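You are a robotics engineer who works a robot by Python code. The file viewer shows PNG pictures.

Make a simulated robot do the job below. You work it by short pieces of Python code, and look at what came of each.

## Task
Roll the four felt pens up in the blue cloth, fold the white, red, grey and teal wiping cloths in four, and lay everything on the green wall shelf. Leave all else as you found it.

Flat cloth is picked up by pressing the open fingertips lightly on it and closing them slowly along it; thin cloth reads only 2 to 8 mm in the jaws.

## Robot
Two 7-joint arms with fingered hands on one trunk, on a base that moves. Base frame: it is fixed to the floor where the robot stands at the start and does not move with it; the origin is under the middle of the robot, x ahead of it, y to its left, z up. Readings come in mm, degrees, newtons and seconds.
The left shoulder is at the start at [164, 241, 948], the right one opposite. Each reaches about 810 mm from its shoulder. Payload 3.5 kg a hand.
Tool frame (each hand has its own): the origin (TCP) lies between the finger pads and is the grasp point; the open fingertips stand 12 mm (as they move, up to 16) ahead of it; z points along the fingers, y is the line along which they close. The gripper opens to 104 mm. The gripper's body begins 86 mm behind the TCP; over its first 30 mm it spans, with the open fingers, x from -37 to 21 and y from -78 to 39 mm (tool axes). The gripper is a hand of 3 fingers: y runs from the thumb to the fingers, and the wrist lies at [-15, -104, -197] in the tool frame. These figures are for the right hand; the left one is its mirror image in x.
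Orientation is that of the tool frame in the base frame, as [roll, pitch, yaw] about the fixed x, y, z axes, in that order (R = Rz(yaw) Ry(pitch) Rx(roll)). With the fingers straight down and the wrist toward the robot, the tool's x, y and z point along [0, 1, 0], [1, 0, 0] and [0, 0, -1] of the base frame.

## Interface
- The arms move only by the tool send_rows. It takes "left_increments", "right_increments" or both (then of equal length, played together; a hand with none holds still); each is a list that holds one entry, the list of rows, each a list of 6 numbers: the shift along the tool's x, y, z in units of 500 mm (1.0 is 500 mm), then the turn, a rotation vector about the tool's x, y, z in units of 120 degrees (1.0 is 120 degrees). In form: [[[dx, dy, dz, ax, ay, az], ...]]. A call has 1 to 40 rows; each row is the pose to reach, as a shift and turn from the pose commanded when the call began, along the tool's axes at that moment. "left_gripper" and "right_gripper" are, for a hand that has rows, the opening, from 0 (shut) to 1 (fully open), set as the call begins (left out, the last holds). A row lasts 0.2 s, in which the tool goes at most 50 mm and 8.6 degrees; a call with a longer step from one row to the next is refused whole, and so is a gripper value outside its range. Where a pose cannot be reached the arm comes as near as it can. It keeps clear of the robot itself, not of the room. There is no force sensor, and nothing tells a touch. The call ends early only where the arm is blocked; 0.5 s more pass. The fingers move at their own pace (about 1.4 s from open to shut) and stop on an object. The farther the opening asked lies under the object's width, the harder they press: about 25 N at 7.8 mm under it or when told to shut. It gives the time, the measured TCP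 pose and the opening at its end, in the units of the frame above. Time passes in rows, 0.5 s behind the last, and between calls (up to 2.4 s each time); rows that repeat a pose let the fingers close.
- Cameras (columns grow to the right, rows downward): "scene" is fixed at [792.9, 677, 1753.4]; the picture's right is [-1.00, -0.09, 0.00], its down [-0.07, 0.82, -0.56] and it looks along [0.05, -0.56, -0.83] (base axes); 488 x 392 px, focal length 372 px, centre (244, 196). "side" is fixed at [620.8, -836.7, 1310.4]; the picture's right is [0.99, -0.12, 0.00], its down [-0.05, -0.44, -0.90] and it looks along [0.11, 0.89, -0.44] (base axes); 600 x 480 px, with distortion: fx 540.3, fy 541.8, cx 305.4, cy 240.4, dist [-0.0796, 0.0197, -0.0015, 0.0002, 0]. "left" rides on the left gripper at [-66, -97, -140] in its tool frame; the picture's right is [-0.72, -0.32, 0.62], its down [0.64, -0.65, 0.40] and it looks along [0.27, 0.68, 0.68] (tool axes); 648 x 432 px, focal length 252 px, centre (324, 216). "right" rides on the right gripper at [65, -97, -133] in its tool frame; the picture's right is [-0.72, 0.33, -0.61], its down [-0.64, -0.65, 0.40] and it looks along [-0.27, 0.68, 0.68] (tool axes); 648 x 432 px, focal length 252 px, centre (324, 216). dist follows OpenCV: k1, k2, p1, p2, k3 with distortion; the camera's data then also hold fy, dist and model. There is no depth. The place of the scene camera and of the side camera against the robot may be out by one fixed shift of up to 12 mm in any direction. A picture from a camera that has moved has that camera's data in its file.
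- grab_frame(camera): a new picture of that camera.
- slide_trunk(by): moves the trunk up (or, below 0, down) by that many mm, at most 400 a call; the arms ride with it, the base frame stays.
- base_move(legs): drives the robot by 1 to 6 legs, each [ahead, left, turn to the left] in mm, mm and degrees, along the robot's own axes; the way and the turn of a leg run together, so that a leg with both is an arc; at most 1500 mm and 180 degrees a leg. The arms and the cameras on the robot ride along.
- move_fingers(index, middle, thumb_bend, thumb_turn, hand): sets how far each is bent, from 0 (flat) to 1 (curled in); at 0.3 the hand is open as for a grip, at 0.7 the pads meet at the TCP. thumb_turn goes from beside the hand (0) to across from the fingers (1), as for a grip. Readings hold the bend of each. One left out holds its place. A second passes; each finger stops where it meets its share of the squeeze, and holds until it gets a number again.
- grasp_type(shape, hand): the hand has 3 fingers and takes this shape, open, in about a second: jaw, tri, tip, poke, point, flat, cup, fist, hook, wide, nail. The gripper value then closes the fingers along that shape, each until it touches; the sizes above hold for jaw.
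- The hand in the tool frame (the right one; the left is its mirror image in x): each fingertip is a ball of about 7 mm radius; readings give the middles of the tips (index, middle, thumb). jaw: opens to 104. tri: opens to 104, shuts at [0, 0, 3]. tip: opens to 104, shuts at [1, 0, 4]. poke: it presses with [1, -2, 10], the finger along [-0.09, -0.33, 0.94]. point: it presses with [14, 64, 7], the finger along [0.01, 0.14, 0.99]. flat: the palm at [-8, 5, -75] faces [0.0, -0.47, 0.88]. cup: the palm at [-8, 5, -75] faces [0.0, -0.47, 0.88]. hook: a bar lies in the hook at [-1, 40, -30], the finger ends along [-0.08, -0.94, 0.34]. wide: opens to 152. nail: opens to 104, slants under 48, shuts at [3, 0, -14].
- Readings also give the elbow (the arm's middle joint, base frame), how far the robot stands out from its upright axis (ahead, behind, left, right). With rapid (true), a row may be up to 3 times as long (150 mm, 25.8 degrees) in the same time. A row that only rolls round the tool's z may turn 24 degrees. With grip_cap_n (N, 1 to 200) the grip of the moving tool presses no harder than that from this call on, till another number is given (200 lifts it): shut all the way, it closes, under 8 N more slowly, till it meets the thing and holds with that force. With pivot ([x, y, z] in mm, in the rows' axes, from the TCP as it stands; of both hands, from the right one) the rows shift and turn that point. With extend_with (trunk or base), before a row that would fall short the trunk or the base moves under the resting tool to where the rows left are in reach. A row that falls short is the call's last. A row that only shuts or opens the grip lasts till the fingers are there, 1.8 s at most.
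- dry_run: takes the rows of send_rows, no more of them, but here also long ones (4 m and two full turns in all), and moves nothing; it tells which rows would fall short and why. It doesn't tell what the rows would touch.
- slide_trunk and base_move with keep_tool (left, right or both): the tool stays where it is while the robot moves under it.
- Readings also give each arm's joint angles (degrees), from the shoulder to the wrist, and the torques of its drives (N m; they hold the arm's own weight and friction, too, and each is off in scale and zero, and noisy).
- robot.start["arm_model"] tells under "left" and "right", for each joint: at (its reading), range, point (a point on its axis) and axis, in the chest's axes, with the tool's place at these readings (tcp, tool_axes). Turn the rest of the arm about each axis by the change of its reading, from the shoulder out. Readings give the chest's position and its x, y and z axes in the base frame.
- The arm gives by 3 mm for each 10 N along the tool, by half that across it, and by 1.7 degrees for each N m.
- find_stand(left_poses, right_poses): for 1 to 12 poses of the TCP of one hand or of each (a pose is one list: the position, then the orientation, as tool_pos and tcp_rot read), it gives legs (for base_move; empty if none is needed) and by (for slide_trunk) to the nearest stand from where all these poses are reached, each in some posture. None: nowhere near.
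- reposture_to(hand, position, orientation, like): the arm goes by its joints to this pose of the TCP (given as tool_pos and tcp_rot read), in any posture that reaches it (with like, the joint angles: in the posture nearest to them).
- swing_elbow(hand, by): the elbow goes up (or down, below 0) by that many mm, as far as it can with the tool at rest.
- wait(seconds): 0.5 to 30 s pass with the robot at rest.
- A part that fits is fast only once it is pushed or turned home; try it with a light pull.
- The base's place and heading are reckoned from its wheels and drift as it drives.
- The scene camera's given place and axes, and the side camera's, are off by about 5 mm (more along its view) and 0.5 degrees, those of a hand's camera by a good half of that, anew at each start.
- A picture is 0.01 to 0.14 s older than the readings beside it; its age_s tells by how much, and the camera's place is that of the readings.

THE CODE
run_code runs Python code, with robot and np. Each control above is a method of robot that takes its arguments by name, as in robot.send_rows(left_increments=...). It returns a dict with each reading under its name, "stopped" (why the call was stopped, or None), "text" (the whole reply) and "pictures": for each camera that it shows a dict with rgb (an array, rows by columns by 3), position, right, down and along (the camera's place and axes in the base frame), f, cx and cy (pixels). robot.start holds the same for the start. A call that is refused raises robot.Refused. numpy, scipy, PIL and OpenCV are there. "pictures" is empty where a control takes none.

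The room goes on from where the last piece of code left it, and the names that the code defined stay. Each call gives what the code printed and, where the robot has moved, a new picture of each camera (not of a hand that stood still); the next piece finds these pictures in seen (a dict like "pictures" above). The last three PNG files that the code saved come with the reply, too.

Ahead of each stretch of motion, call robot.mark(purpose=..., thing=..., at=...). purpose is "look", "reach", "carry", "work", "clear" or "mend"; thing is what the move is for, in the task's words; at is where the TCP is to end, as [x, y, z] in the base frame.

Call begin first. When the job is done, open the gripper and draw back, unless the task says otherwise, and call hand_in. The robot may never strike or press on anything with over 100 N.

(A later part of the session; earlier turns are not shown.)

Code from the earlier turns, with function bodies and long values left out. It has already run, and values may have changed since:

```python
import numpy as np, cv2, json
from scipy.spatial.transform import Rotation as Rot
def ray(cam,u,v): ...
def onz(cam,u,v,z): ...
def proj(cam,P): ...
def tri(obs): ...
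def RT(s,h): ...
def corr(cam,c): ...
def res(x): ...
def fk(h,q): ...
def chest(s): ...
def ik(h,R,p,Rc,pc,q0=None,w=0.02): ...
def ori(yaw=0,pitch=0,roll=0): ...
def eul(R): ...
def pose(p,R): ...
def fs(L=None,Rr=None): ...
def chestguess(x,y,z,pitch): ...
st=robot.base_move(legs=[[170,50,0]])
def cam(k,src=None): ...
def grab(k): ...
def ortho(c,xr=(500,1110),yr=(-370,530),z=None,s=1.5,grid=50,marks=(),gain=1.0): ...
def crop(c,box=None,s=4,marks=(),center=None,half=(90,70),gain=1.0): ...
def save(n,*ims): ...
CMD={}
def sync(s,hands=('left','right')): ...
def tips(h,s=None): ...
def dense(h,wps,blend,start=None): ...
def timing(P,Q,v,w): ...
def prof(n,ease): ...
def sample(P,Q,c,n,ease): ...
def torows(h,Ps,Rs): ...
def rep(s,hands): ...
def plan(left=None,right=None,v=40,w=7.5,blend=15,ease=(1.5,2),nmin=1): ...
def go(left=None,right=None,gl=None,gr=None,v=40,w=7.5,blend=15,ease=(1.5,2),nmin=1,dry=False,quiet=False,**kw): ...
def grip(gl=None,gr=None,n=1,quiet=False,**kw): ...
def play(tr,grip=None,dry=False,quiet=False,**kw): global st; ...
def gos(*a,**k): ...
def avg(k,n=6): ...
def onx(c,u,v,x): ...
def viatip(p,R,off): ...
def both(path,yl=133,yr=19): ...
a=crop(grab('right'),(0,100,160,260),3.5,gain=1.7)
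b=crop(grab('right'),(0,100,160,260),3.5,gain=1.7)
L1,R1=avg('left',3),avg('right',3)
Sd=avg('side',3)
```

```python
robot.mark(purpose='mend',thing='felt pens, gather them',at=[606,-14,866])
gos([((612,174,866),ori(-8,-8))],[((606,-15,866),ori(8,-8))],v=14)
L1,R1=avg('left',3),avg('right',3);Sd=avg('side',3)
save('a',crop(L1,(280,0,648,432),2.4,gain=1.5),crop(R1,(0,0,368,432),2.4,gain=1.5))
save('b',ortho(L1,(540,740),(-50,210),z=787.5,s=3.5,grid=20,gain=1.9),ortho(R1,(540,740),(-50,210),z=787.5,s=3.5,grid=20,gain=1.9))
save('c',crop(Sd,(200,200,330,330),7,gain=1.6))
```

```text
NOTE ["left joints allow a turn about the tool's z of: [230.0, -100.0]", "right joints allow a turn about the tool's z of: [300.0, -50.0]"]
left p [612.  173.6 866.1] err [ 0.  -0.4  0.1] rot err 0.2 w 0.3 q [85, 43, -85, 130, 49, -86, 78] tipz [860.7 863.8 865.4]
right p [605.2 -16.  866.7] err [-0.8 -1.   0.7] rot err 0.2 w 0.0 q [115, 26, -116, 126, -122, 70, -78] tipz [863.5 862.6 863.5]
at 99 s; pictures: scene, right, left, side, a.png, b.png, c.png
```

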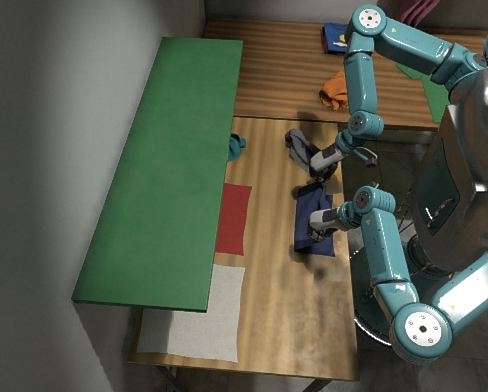

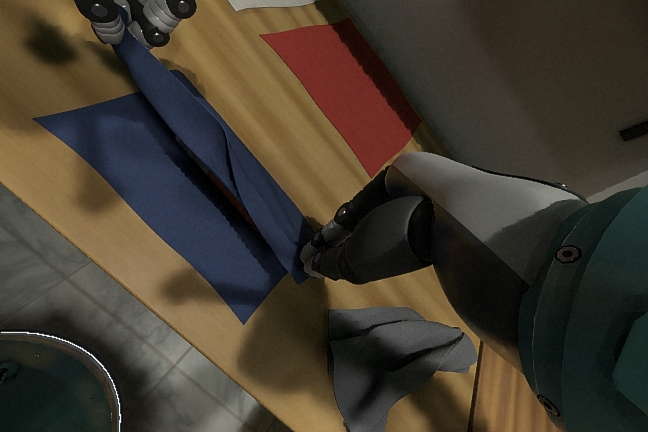

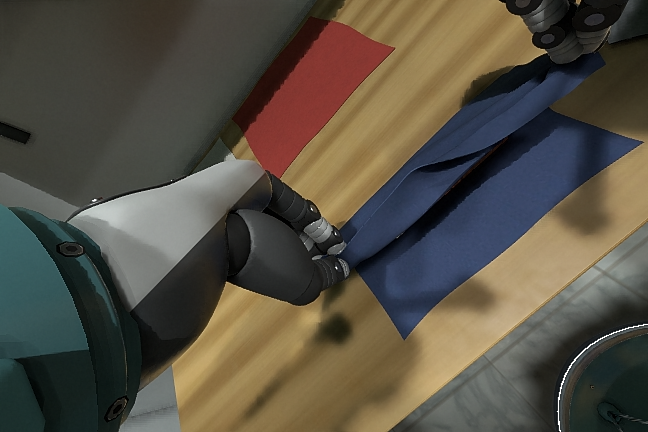

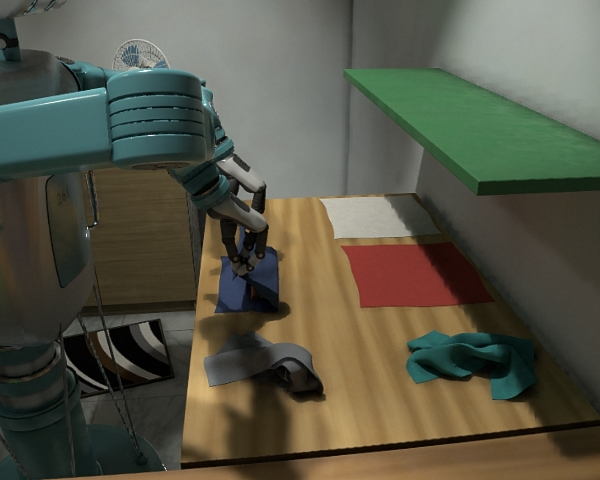

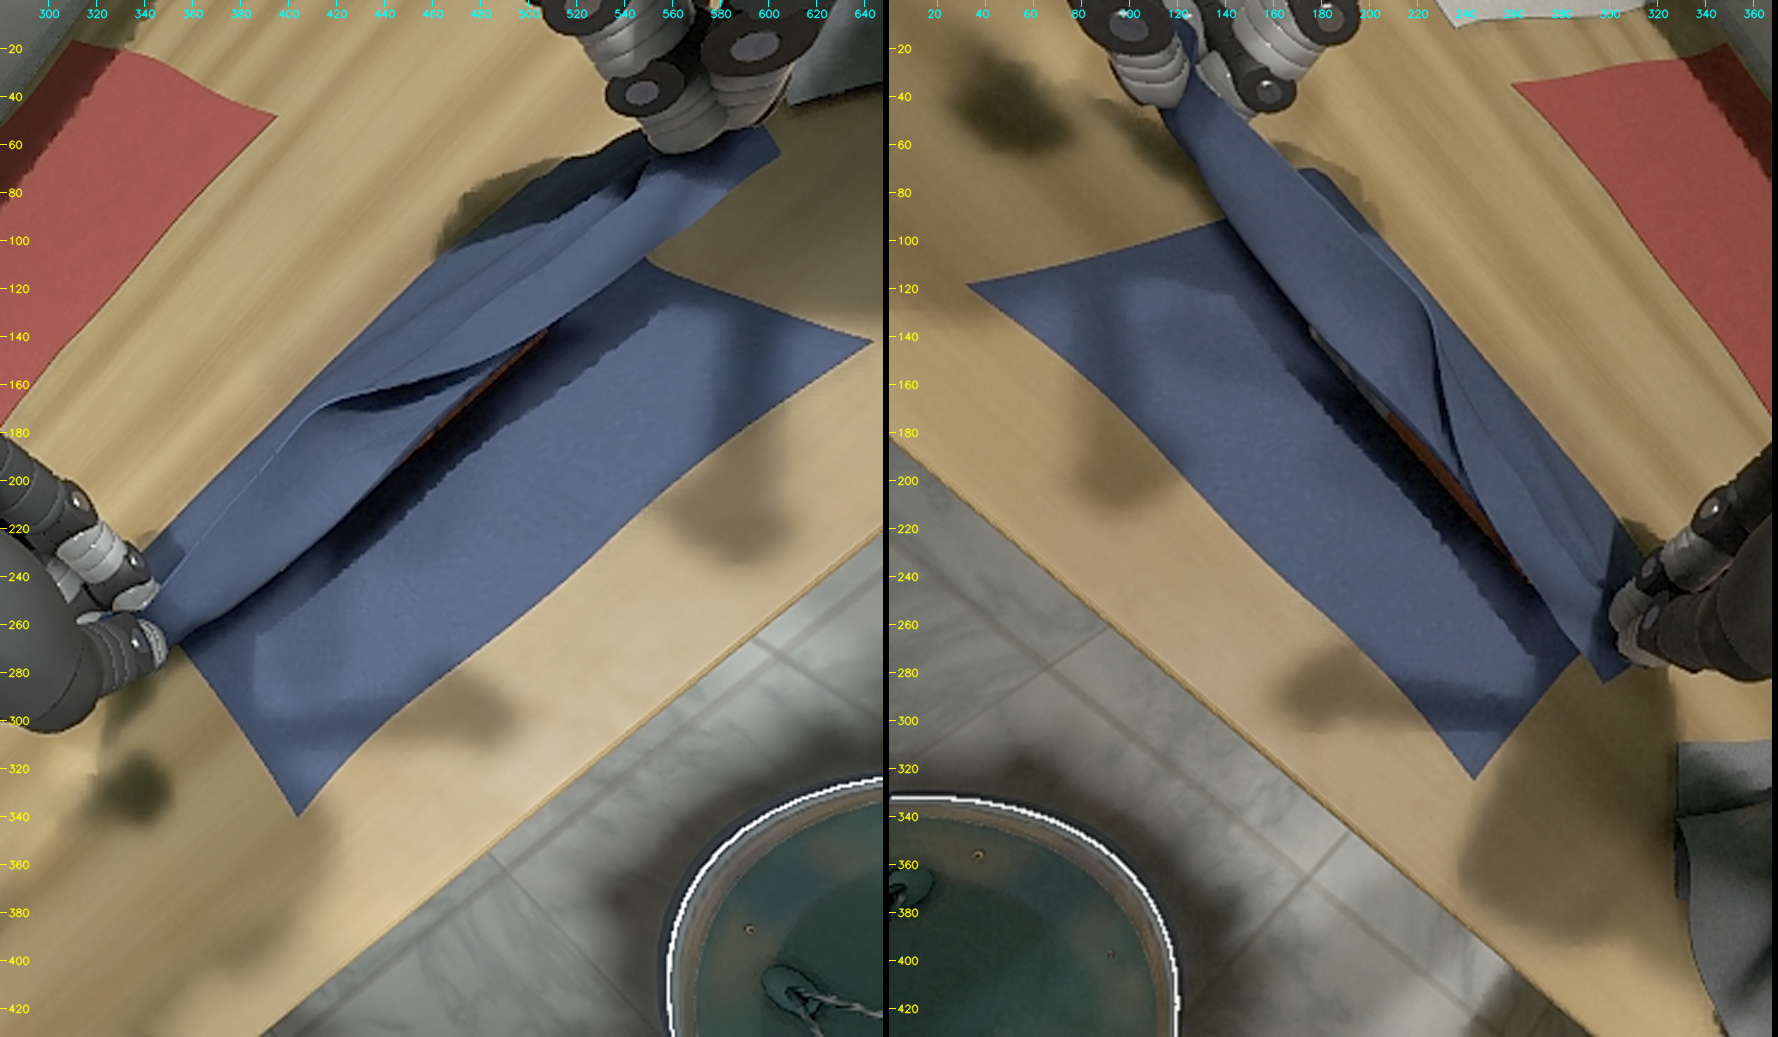

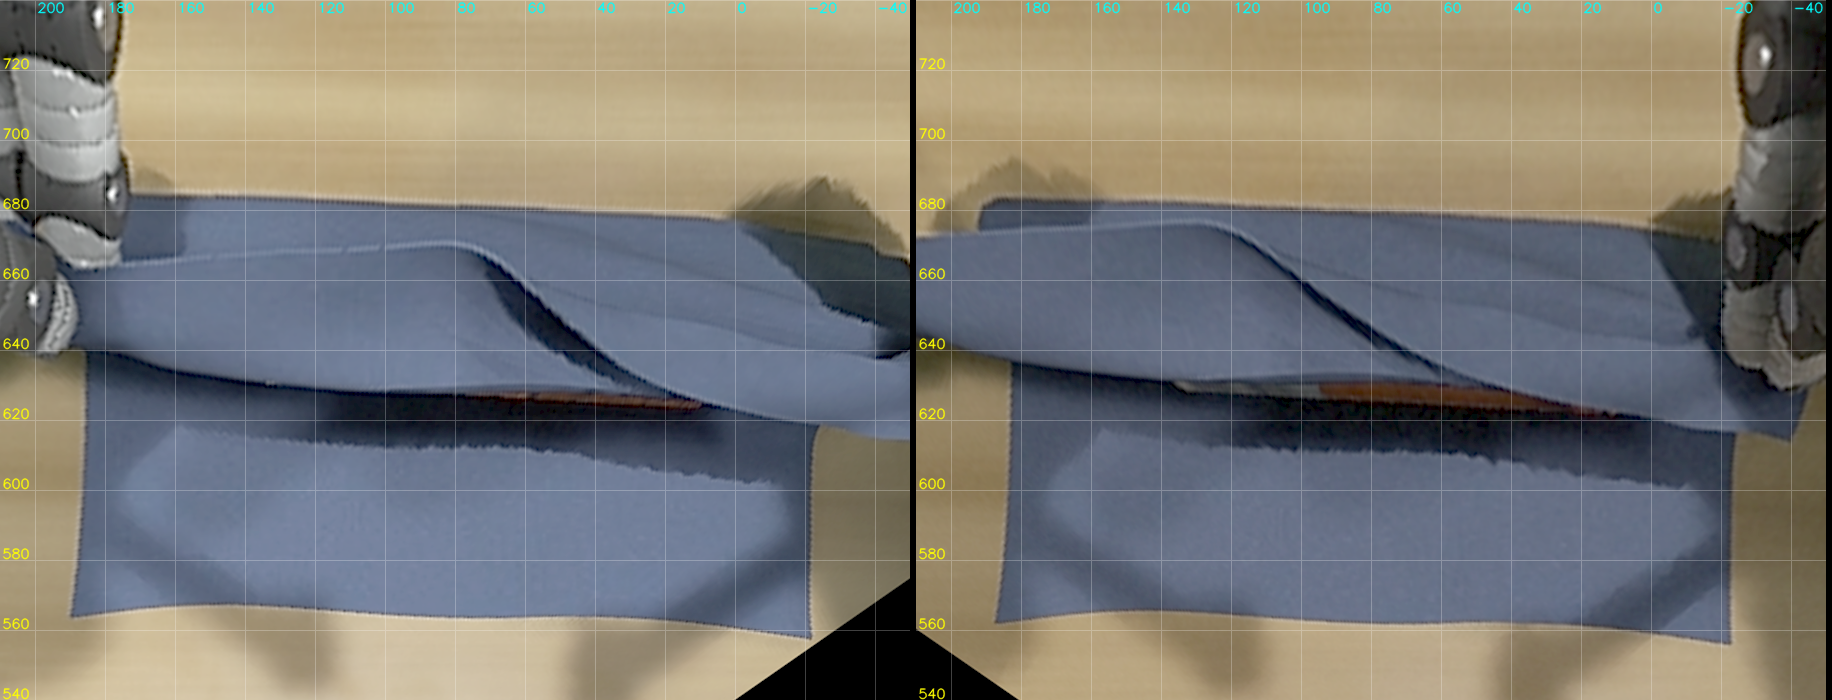

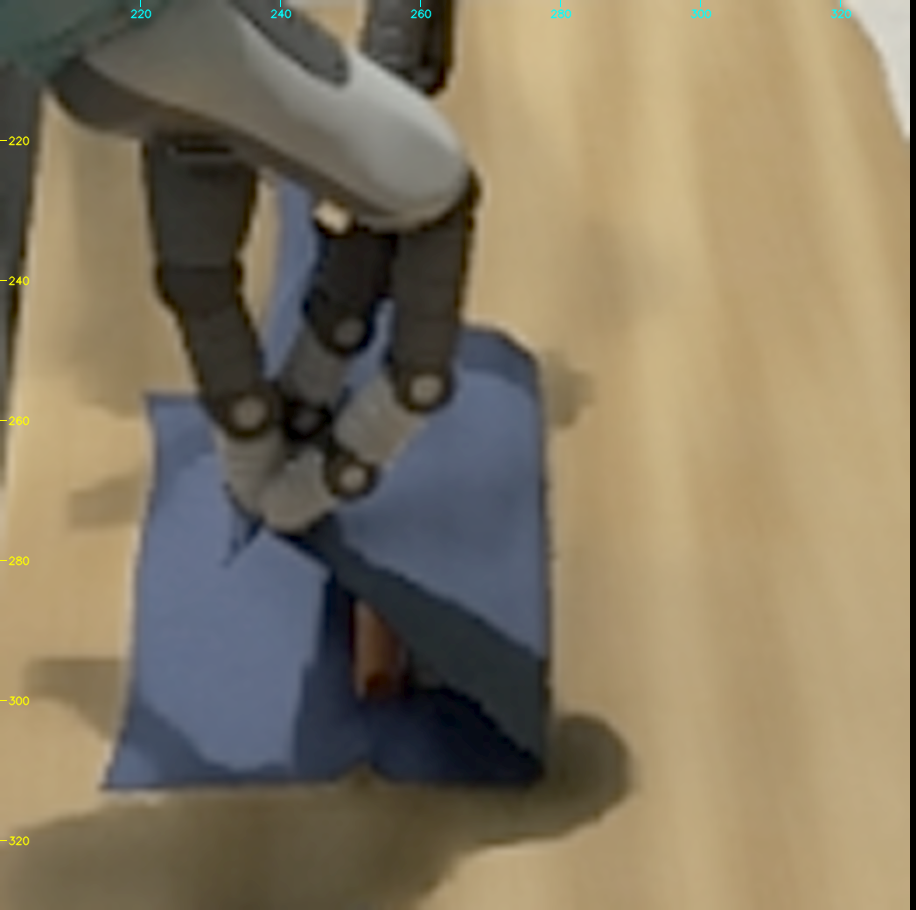

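```python
robot.mark(purpose='mend',thing='blue cloth, lay the flap flat',at=[790,-16,798])
gos([((690,175,885),ori(-5,-3)),((765,175,850),ori(-3,0)),((790,175,799),ori(-3,0))],[((688,-16,885),ori(5,-3)),((763,-16,850),ori(3,0)),((788,-16,798),ori(3,0))],v=24,blend=14,ease=(1.5,3))
L1,R1=avg('left',3),avg('right',3);Sd=avg('side',3)
save('a',crop(L1,(280,0,648,432),2.4,gain=1.5),crop(R1,(0,0,368,432),2.4,gain=1.5))
save('c',crop(Sd,(200,200,380,330),6,gain=1.6),ortho(avg('scene',3),(520,860),(-60,220),z=783,s=2.3,grid=20,gain=1.4))
```

```text
NOTE ["left joints allow a turn about the tool's z of: [90.0, -90.0]", "right joints allow a turn about the tool's z of: [80.0, -30.0]"]
left p [789.5 174.7 799.7] err [-0.5 -0.3  0.7] rot err 0.2 w 0.3 q [82, 30, -87, 88, 40, -64, 65] tipz [796.1 797.9 798.6]
right p [787.1 -16.6 798.6] err [-0.9 -0.6  0.6] rot err 0.1 w 0.0 q [102, 16, -118, 83, -128, 52, -93] tipz [795.2 794.7 794.7]
at 101 s; pictures: scene, right, left, side, a.png, c.png
```

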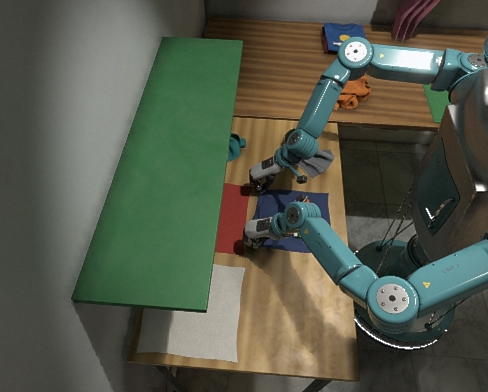

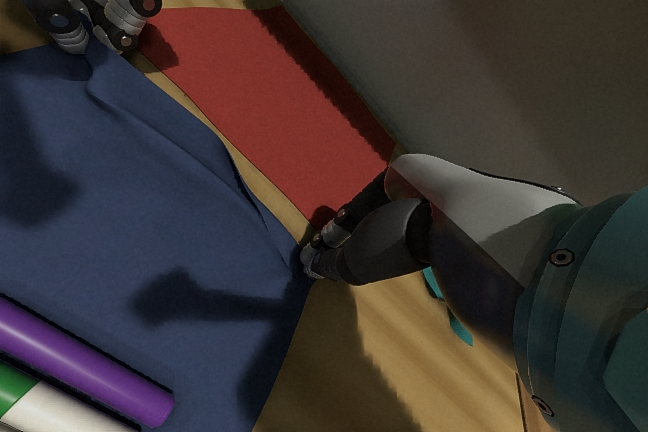

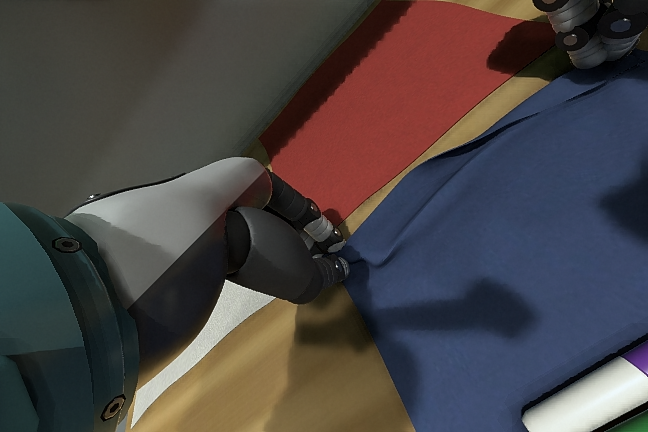

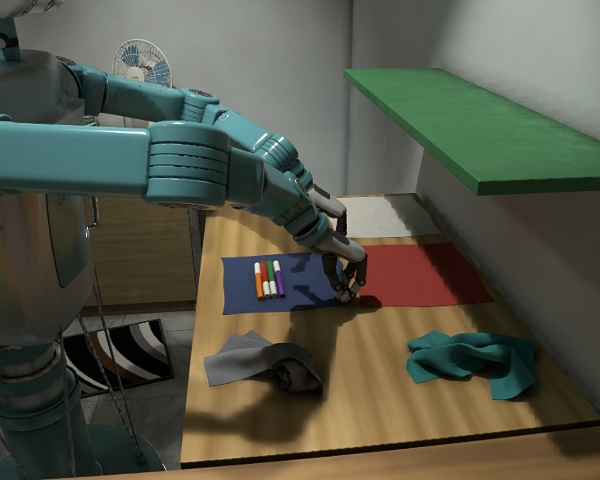

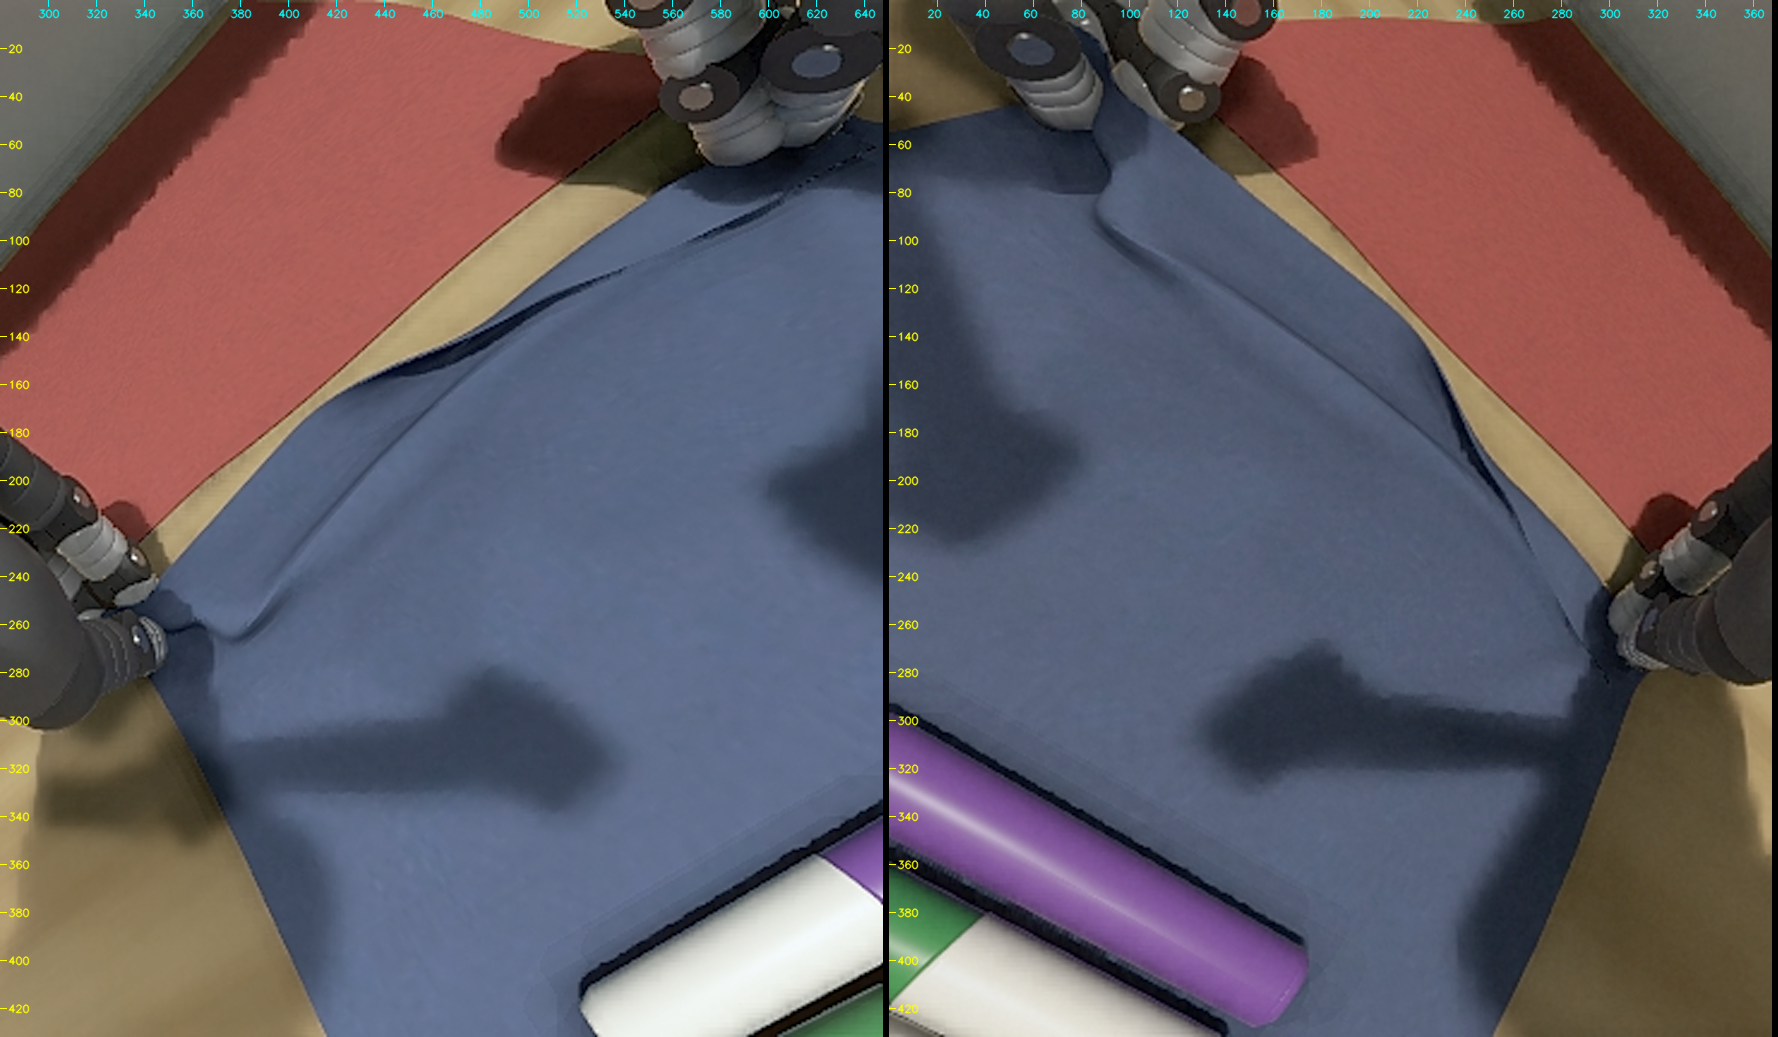

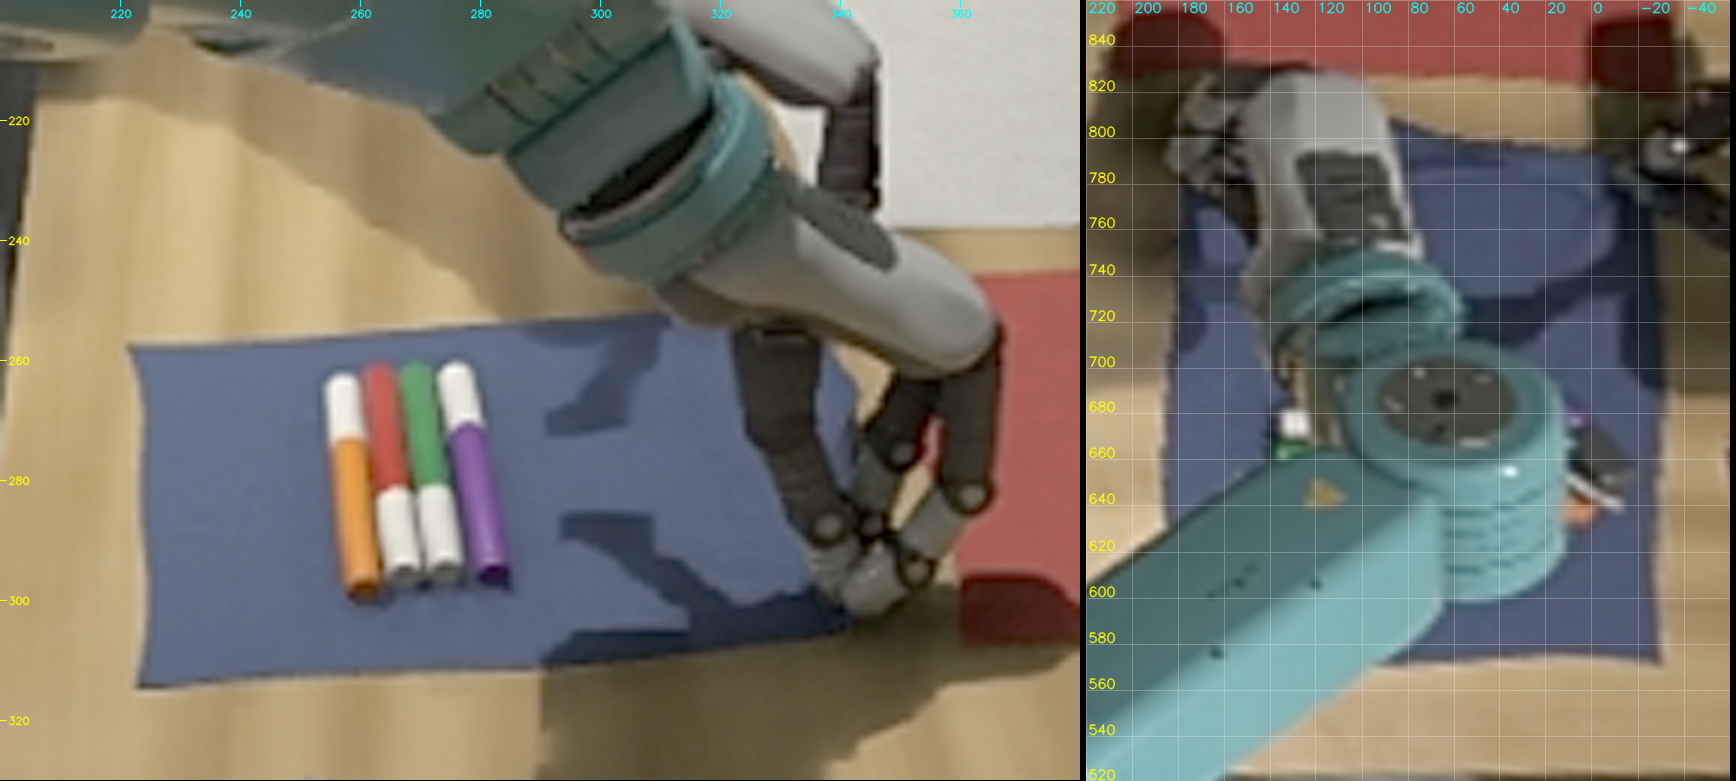

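```python
robot.mark(purpose='clear',thing='blue cloth',at=[812,-16,798])
go([((800,176,798),),((814,176,799),)],[((799,-16,796.5),),((814,-16,797),)],gl=22,gr=22,v=6,blend=1,quiet=True)
robot.mark(purpose='reach',thing='blue cloth, near corners',at=[588,-14,815])
Lw=[((812,176,830),),((620,176,850),ori(-42,0)),((586,176,815),ori(-45,0))]
Rw=[((812,-16,830),),((622,-14,850),ori(42,0)),((588,-14,815),ori(45,0))]
gos(Lw,Rw,gl=19,gr=19,v=36,blend=12)
L1,R1=avg('left',3),avg('right',3);Sd=avg('side',3)
tp=list(tips('left'))+list(tips('right'));print(np.array(tp))
save('a',ortho(L1,(540,860),(-50,220),z=781.5,s=3,grid=20,gain=1.6,marks=tp),ortho(R1,(540,860),(-50,220),z=781.5,s=3,grid=20,gain=1.6,marks=tp))
save('b',ortho(Sd,(540,860),(-50,220),z=781.5,s=3,grid=20,gain=1.6),ortho(avg('scene',3),(540,860),(-50,220),z=781.5,s=3,grid=20,gain=1.6))
```

```text
NOTE ["left joints allow a turn about the tool's z of: [80.0, -80.0]", "right joints allow a turn about the tool's z of: [70.0, -30.0]"]
NOTE ["left joints allow a turn about the tool's z of: [210.0, -120.0]", "right joints allow a turn about the tool's z of: [320.0, -30.0]"]
left p [585.3 176.5 815.2] err [-0.7  0.5  0.2] rot err 0.1 w 20.7 q [80, 56, -93, 132, 43, -53, 42] tipz [811.2 811.1 812.4]
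right p [587.3 -15.1 815.8] err [-0.7 -1.1  0.8] rot err 0.2 w 19.3 q [105, 37, -121, 129, -145, 47, -108] tipz [811.8 813.3 812.7]
[[592.9 159.9 811.2]
 [604.4 172.1 811.1]
 [573.  188.8 812.4]
 [594.5  -0.  811.8]
 [607.3 -11.4 813.3]
 [575.5 -27.1 812.7]]
at 106 s; pictures: scene, right, left, side, a.png, b.png
```

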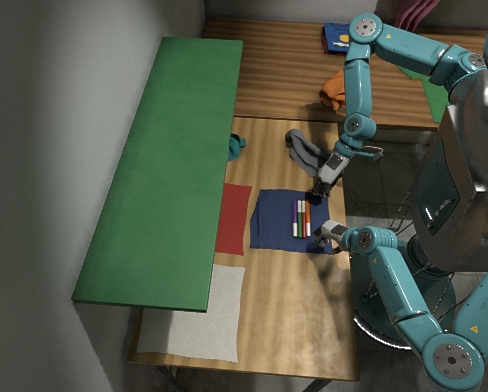

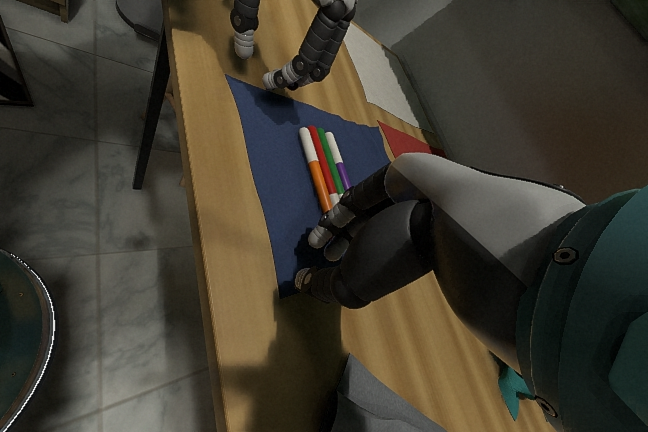

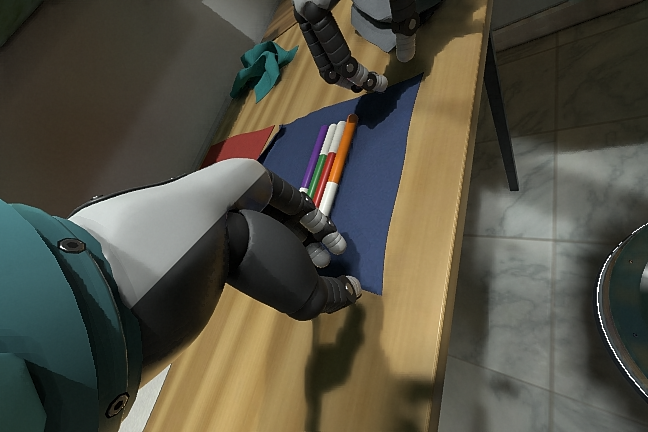

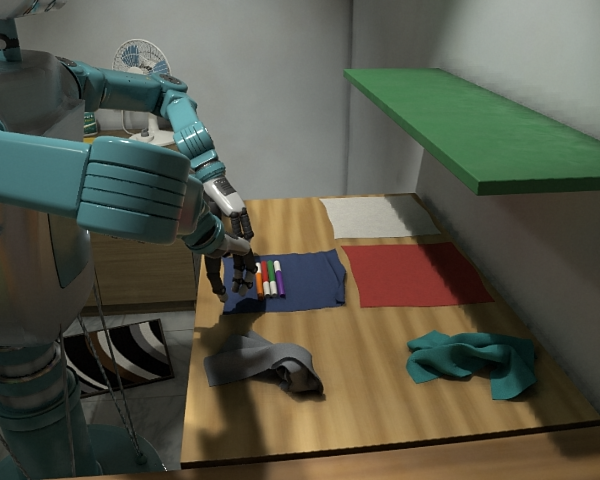

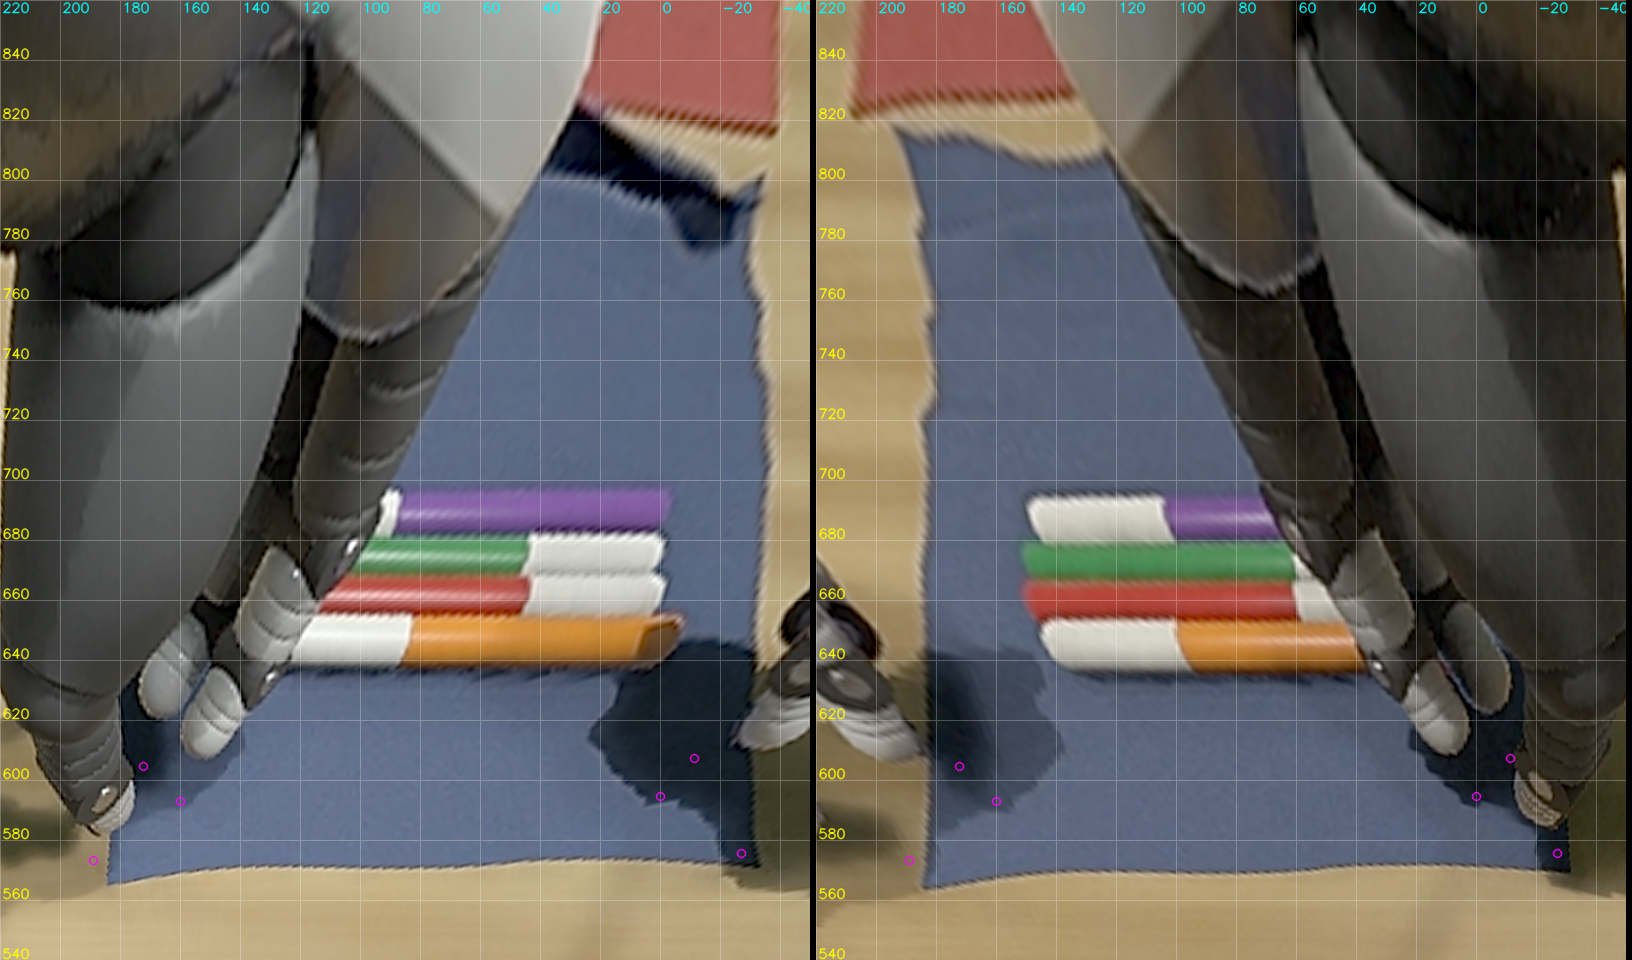

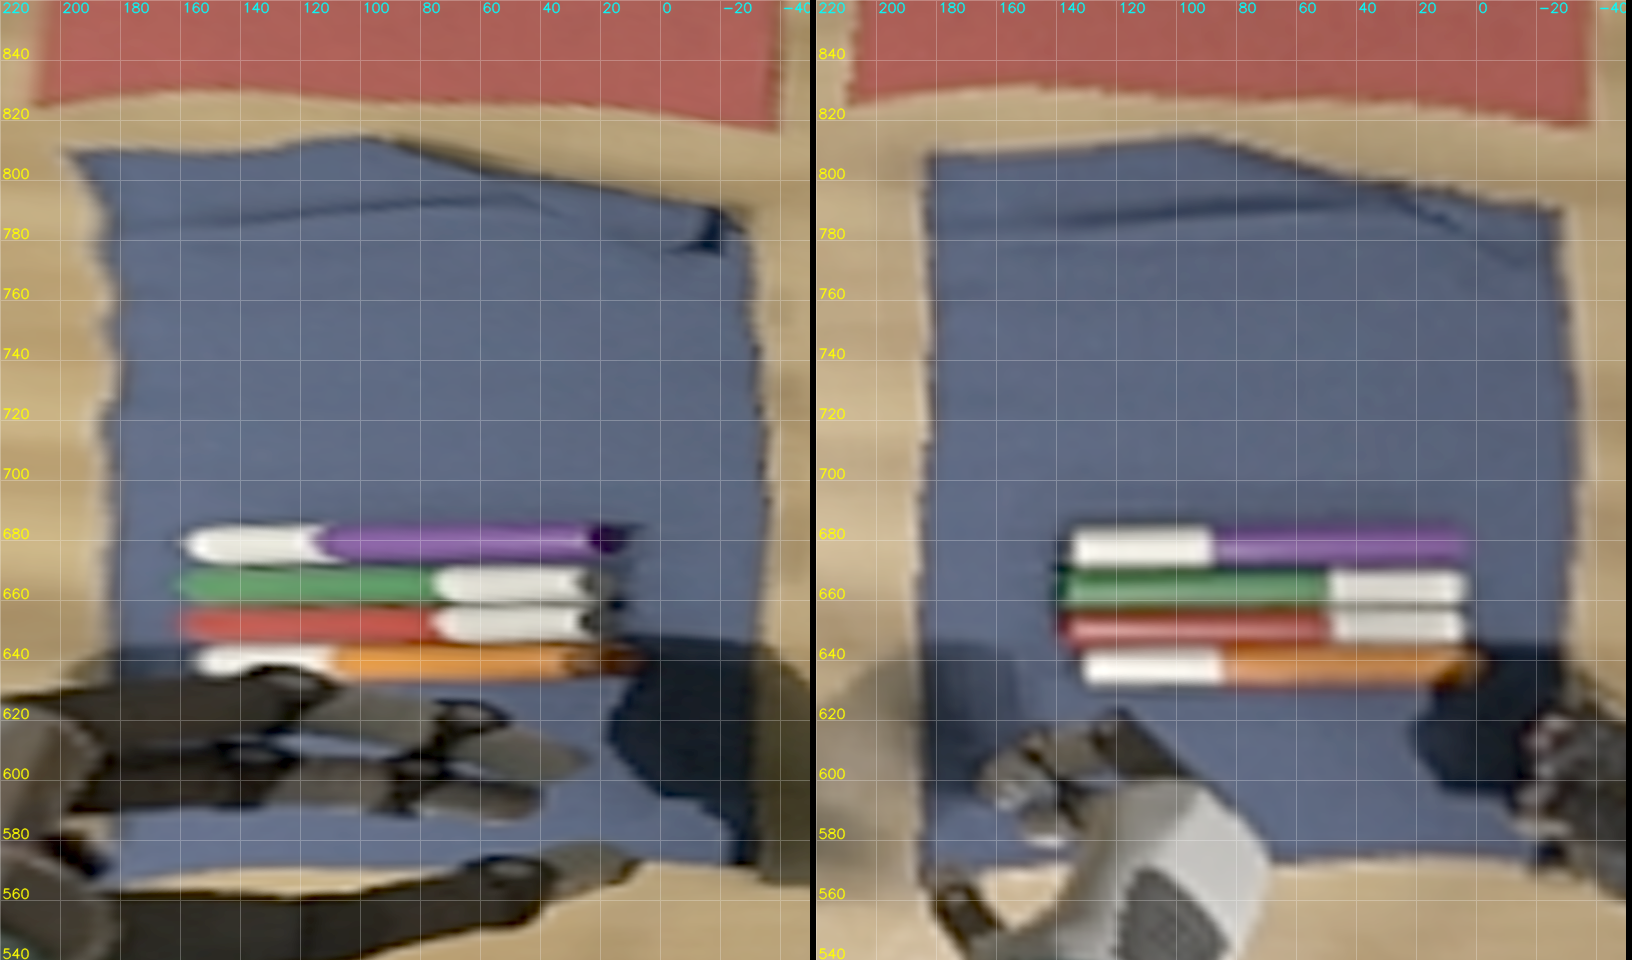

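```python
def pinch(L=None,R=None,gap=19,shift=0.5,cap=30,n=5):
    """hands already pressed on the cloth: close while the hand follows so the fingers stay put"""
    wp={}
    for h,on in(('left',L),('right',R)):
        if on:
            Rm,p=CMD[h];wp[h]=[(p+Rm[:,1]*gap*shift*on,Rm)]
    go(wp.get('left'),wp.get('right'),gl=0 if L else None,gr=0 if R else None,nmin=n,ease=(0,3),grip_cap_n=cap,quiet=True)
    for h in wp:
        f=np.array(st[h+'_fingertips']);print(h,'w',st[h+'_gripper_width'],'tips',f.tolist(),'err',RT(st,h)[1]-CMD[h][1])
robot.mark(purpose='reach',thing='blue cloth, near corners',at=[587,-13,790])
go([((583.5,166.3,791.3),)],[((587.5,-13,790.3),)],v=10,ease=(1,3))
print(tips('left'),tips('right'))
La,Ra=grab('left'),grab('right')
pinch(1,1,gap=18)
L1,R1=grab('left'),grab('right')
save('a',crop(La,(280,190,420,320),3.3,gain=1.7),crop(L1,(280,190,420,320),3.3,gain=1.7),crop(La,(330,20,470,150),3.3,gain=1.7),crop(L1,(330,20,470,150),3.3,gain=1.7))
save('b',crop(Ra,(230,190,370,320),3.3,gain=1.7),crop(R1,(230,190,370,320),3.3,gain=1.7),crop(Ra,(190,20,330,150),3.3,gain=1.7),crop(R1,(190,20,330,150),3.3,gain=1.7))
```

```text
NOTE ["left joints allow a turn about the tool's z of: [210.0, -70.0]", "right joints allow a turn about the tool's z of: [330.0, -30.0]"]
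left p [583.3 166.4 792.8] err [-0.2  0.1  1.5] rot err 0.1 w 20.7 q [76, 53, -94, 130, 38, -52, 44] tipz [789.1 788.7 790. ]
right p [587.6 -13.4 792. ] err [ 0.1 -0.4  1.7] rot err 0.1 w 19.3 q [101, 36, -121, 126, -149, 46, -107] tipz [788.  789.5 789. ]
[[590.4 151.8 789.1]
 [602.4 162.  788.7]
 [571.  178.7 790. ]] [[594.8   1.7 788. ]
 [607.6  -9.7 789.5]
 [574.4 -26.1 789. ]]
NOTE ["left joints allow a turn about the tool's z of: [210.0, -70.0]", "right joints allow a turn about the tool's z of: [330.0, -30.0]"]
left w 0.0 tips [[-6.3, 3.0, 4.4], [11.0, 0.9, 4.5], [0.3, -7.0, 4.3]] err [-0.4 -1.7  2.6]
right w 0.0 tips [[6.3, 3.3, 4.8], [-11.1, 2.2, 4.9], [-0.9, -8.5, 4.7]] err [0.  0.8 3. ]
at 108 s; pictures: scene, right, left, side, a.png, b.png
```

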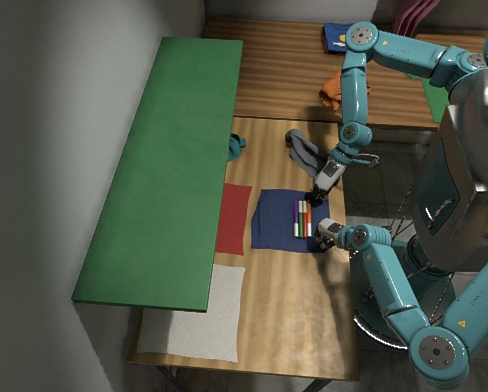

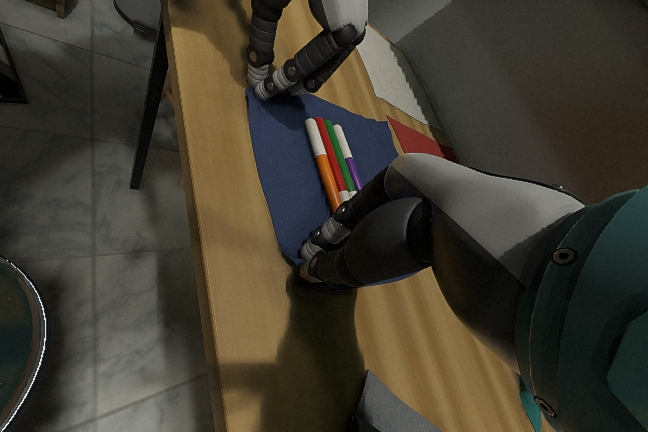

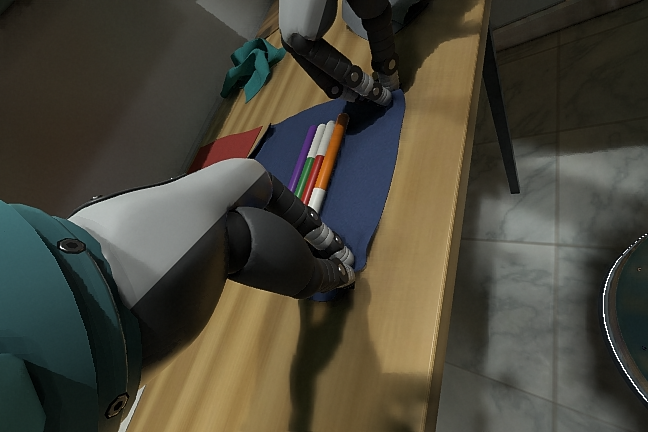

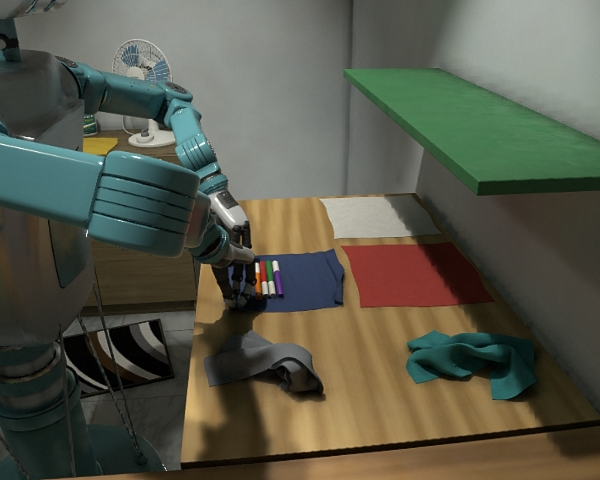

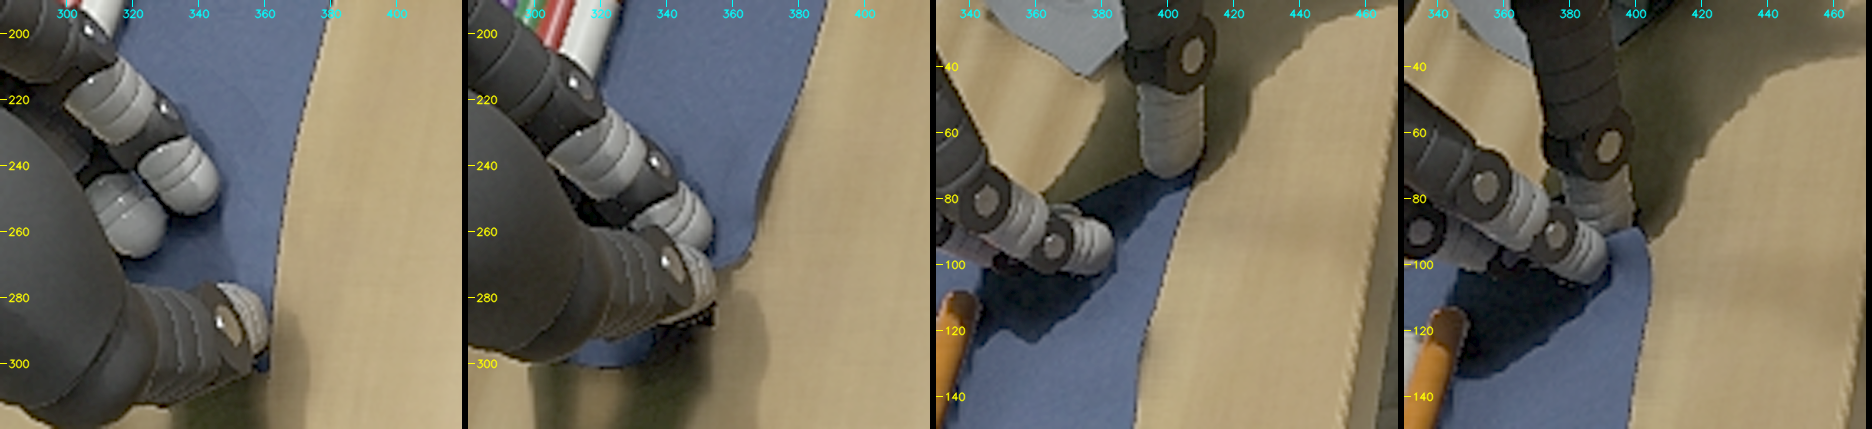

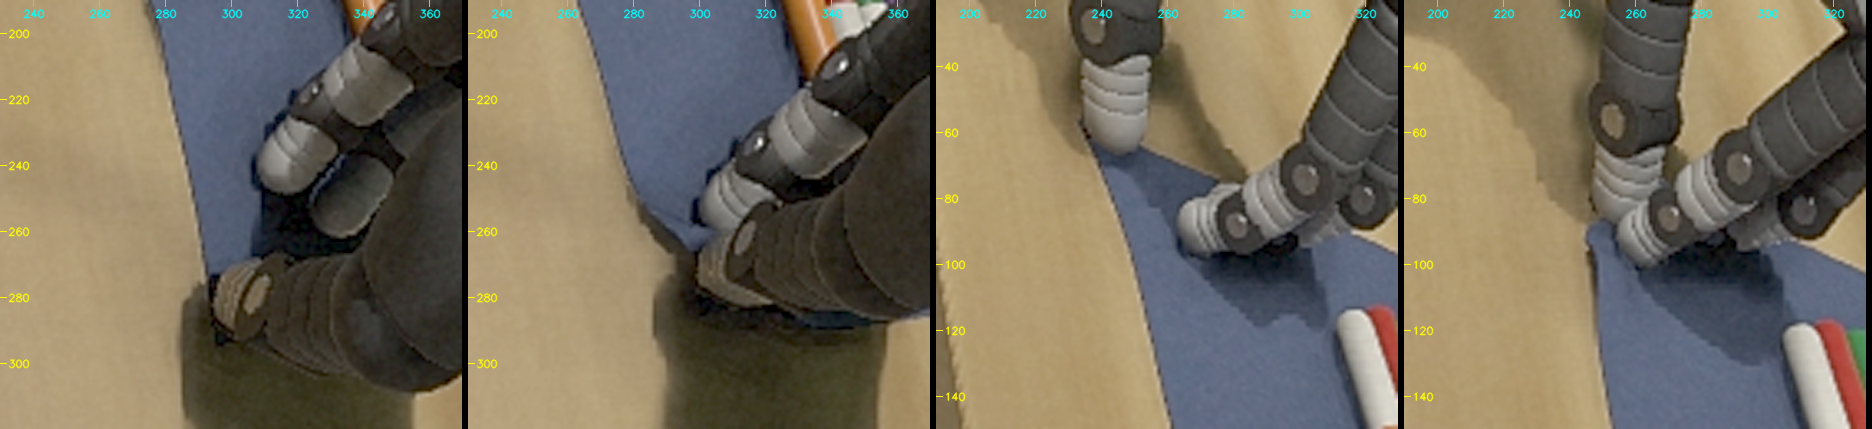

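```python
def Ry(a): return Rot.from_euler('y',a,degrees=True).as_matrix()
def Rx(a): return Rot.from_euler('x',a,degrees=True).as_matrix()
robot.mark(purpose='work',thing='blue cloth, roll round the pens',at=[652,-9,828])
Lw=[((594,161,806),ori(-45)),((610,163,826),Ry(6)@ori(-42)),((634,163,835),Ry(14)@ori(-38)),((654,163,829),Ry(20)@ori(-35))]
Rw=[((597,-8,805),ori(45)),((612,-9,824),Ry(6)@ori(42)),((635,-9,833),Ry(14)@ori(38)),((654,-9,827),Ry(20)@ori(35))]
gos(Lw,Rw,v=13,w=6,blend=5)
L1,R1=avg('left',3),avg('right',3);Sd=avg('side',3)
save('a',crop(L1,(280,0,560,360),2.6,gain=1.5),crop(R1,(90,0,370,360),2.6,gain=1.5))
save('c',crop(Sd,(200,200,380,330),6,gain=1.6),crop(avg('scene',3),(275,170,345,265),8,gain=1.6))
```

```text
NOTE ["left joints allow a turn about the tool's z of: [110.0, -160.0]", "right joints allow a turn about the tool's z of: [150.0, -10.0]"]
left p [653.9 163.1 829.5] err [-0.1  0.1  0.5] rot err 0.3 w 0.0 q [86, 42, -88, 104, 77, -61, 31] tipz [823.2 824.5 828.2]
right p [653.7  -9.  827.7] err [-0.3  0.   0.7] rot err 0.3 w 0.0 q [112, 26, -122, 101, -91, 38, -137] tipz [827.9 819.9 826.4]
at 111 s; pictures: scene, right, left, side, a.png, c.png
```

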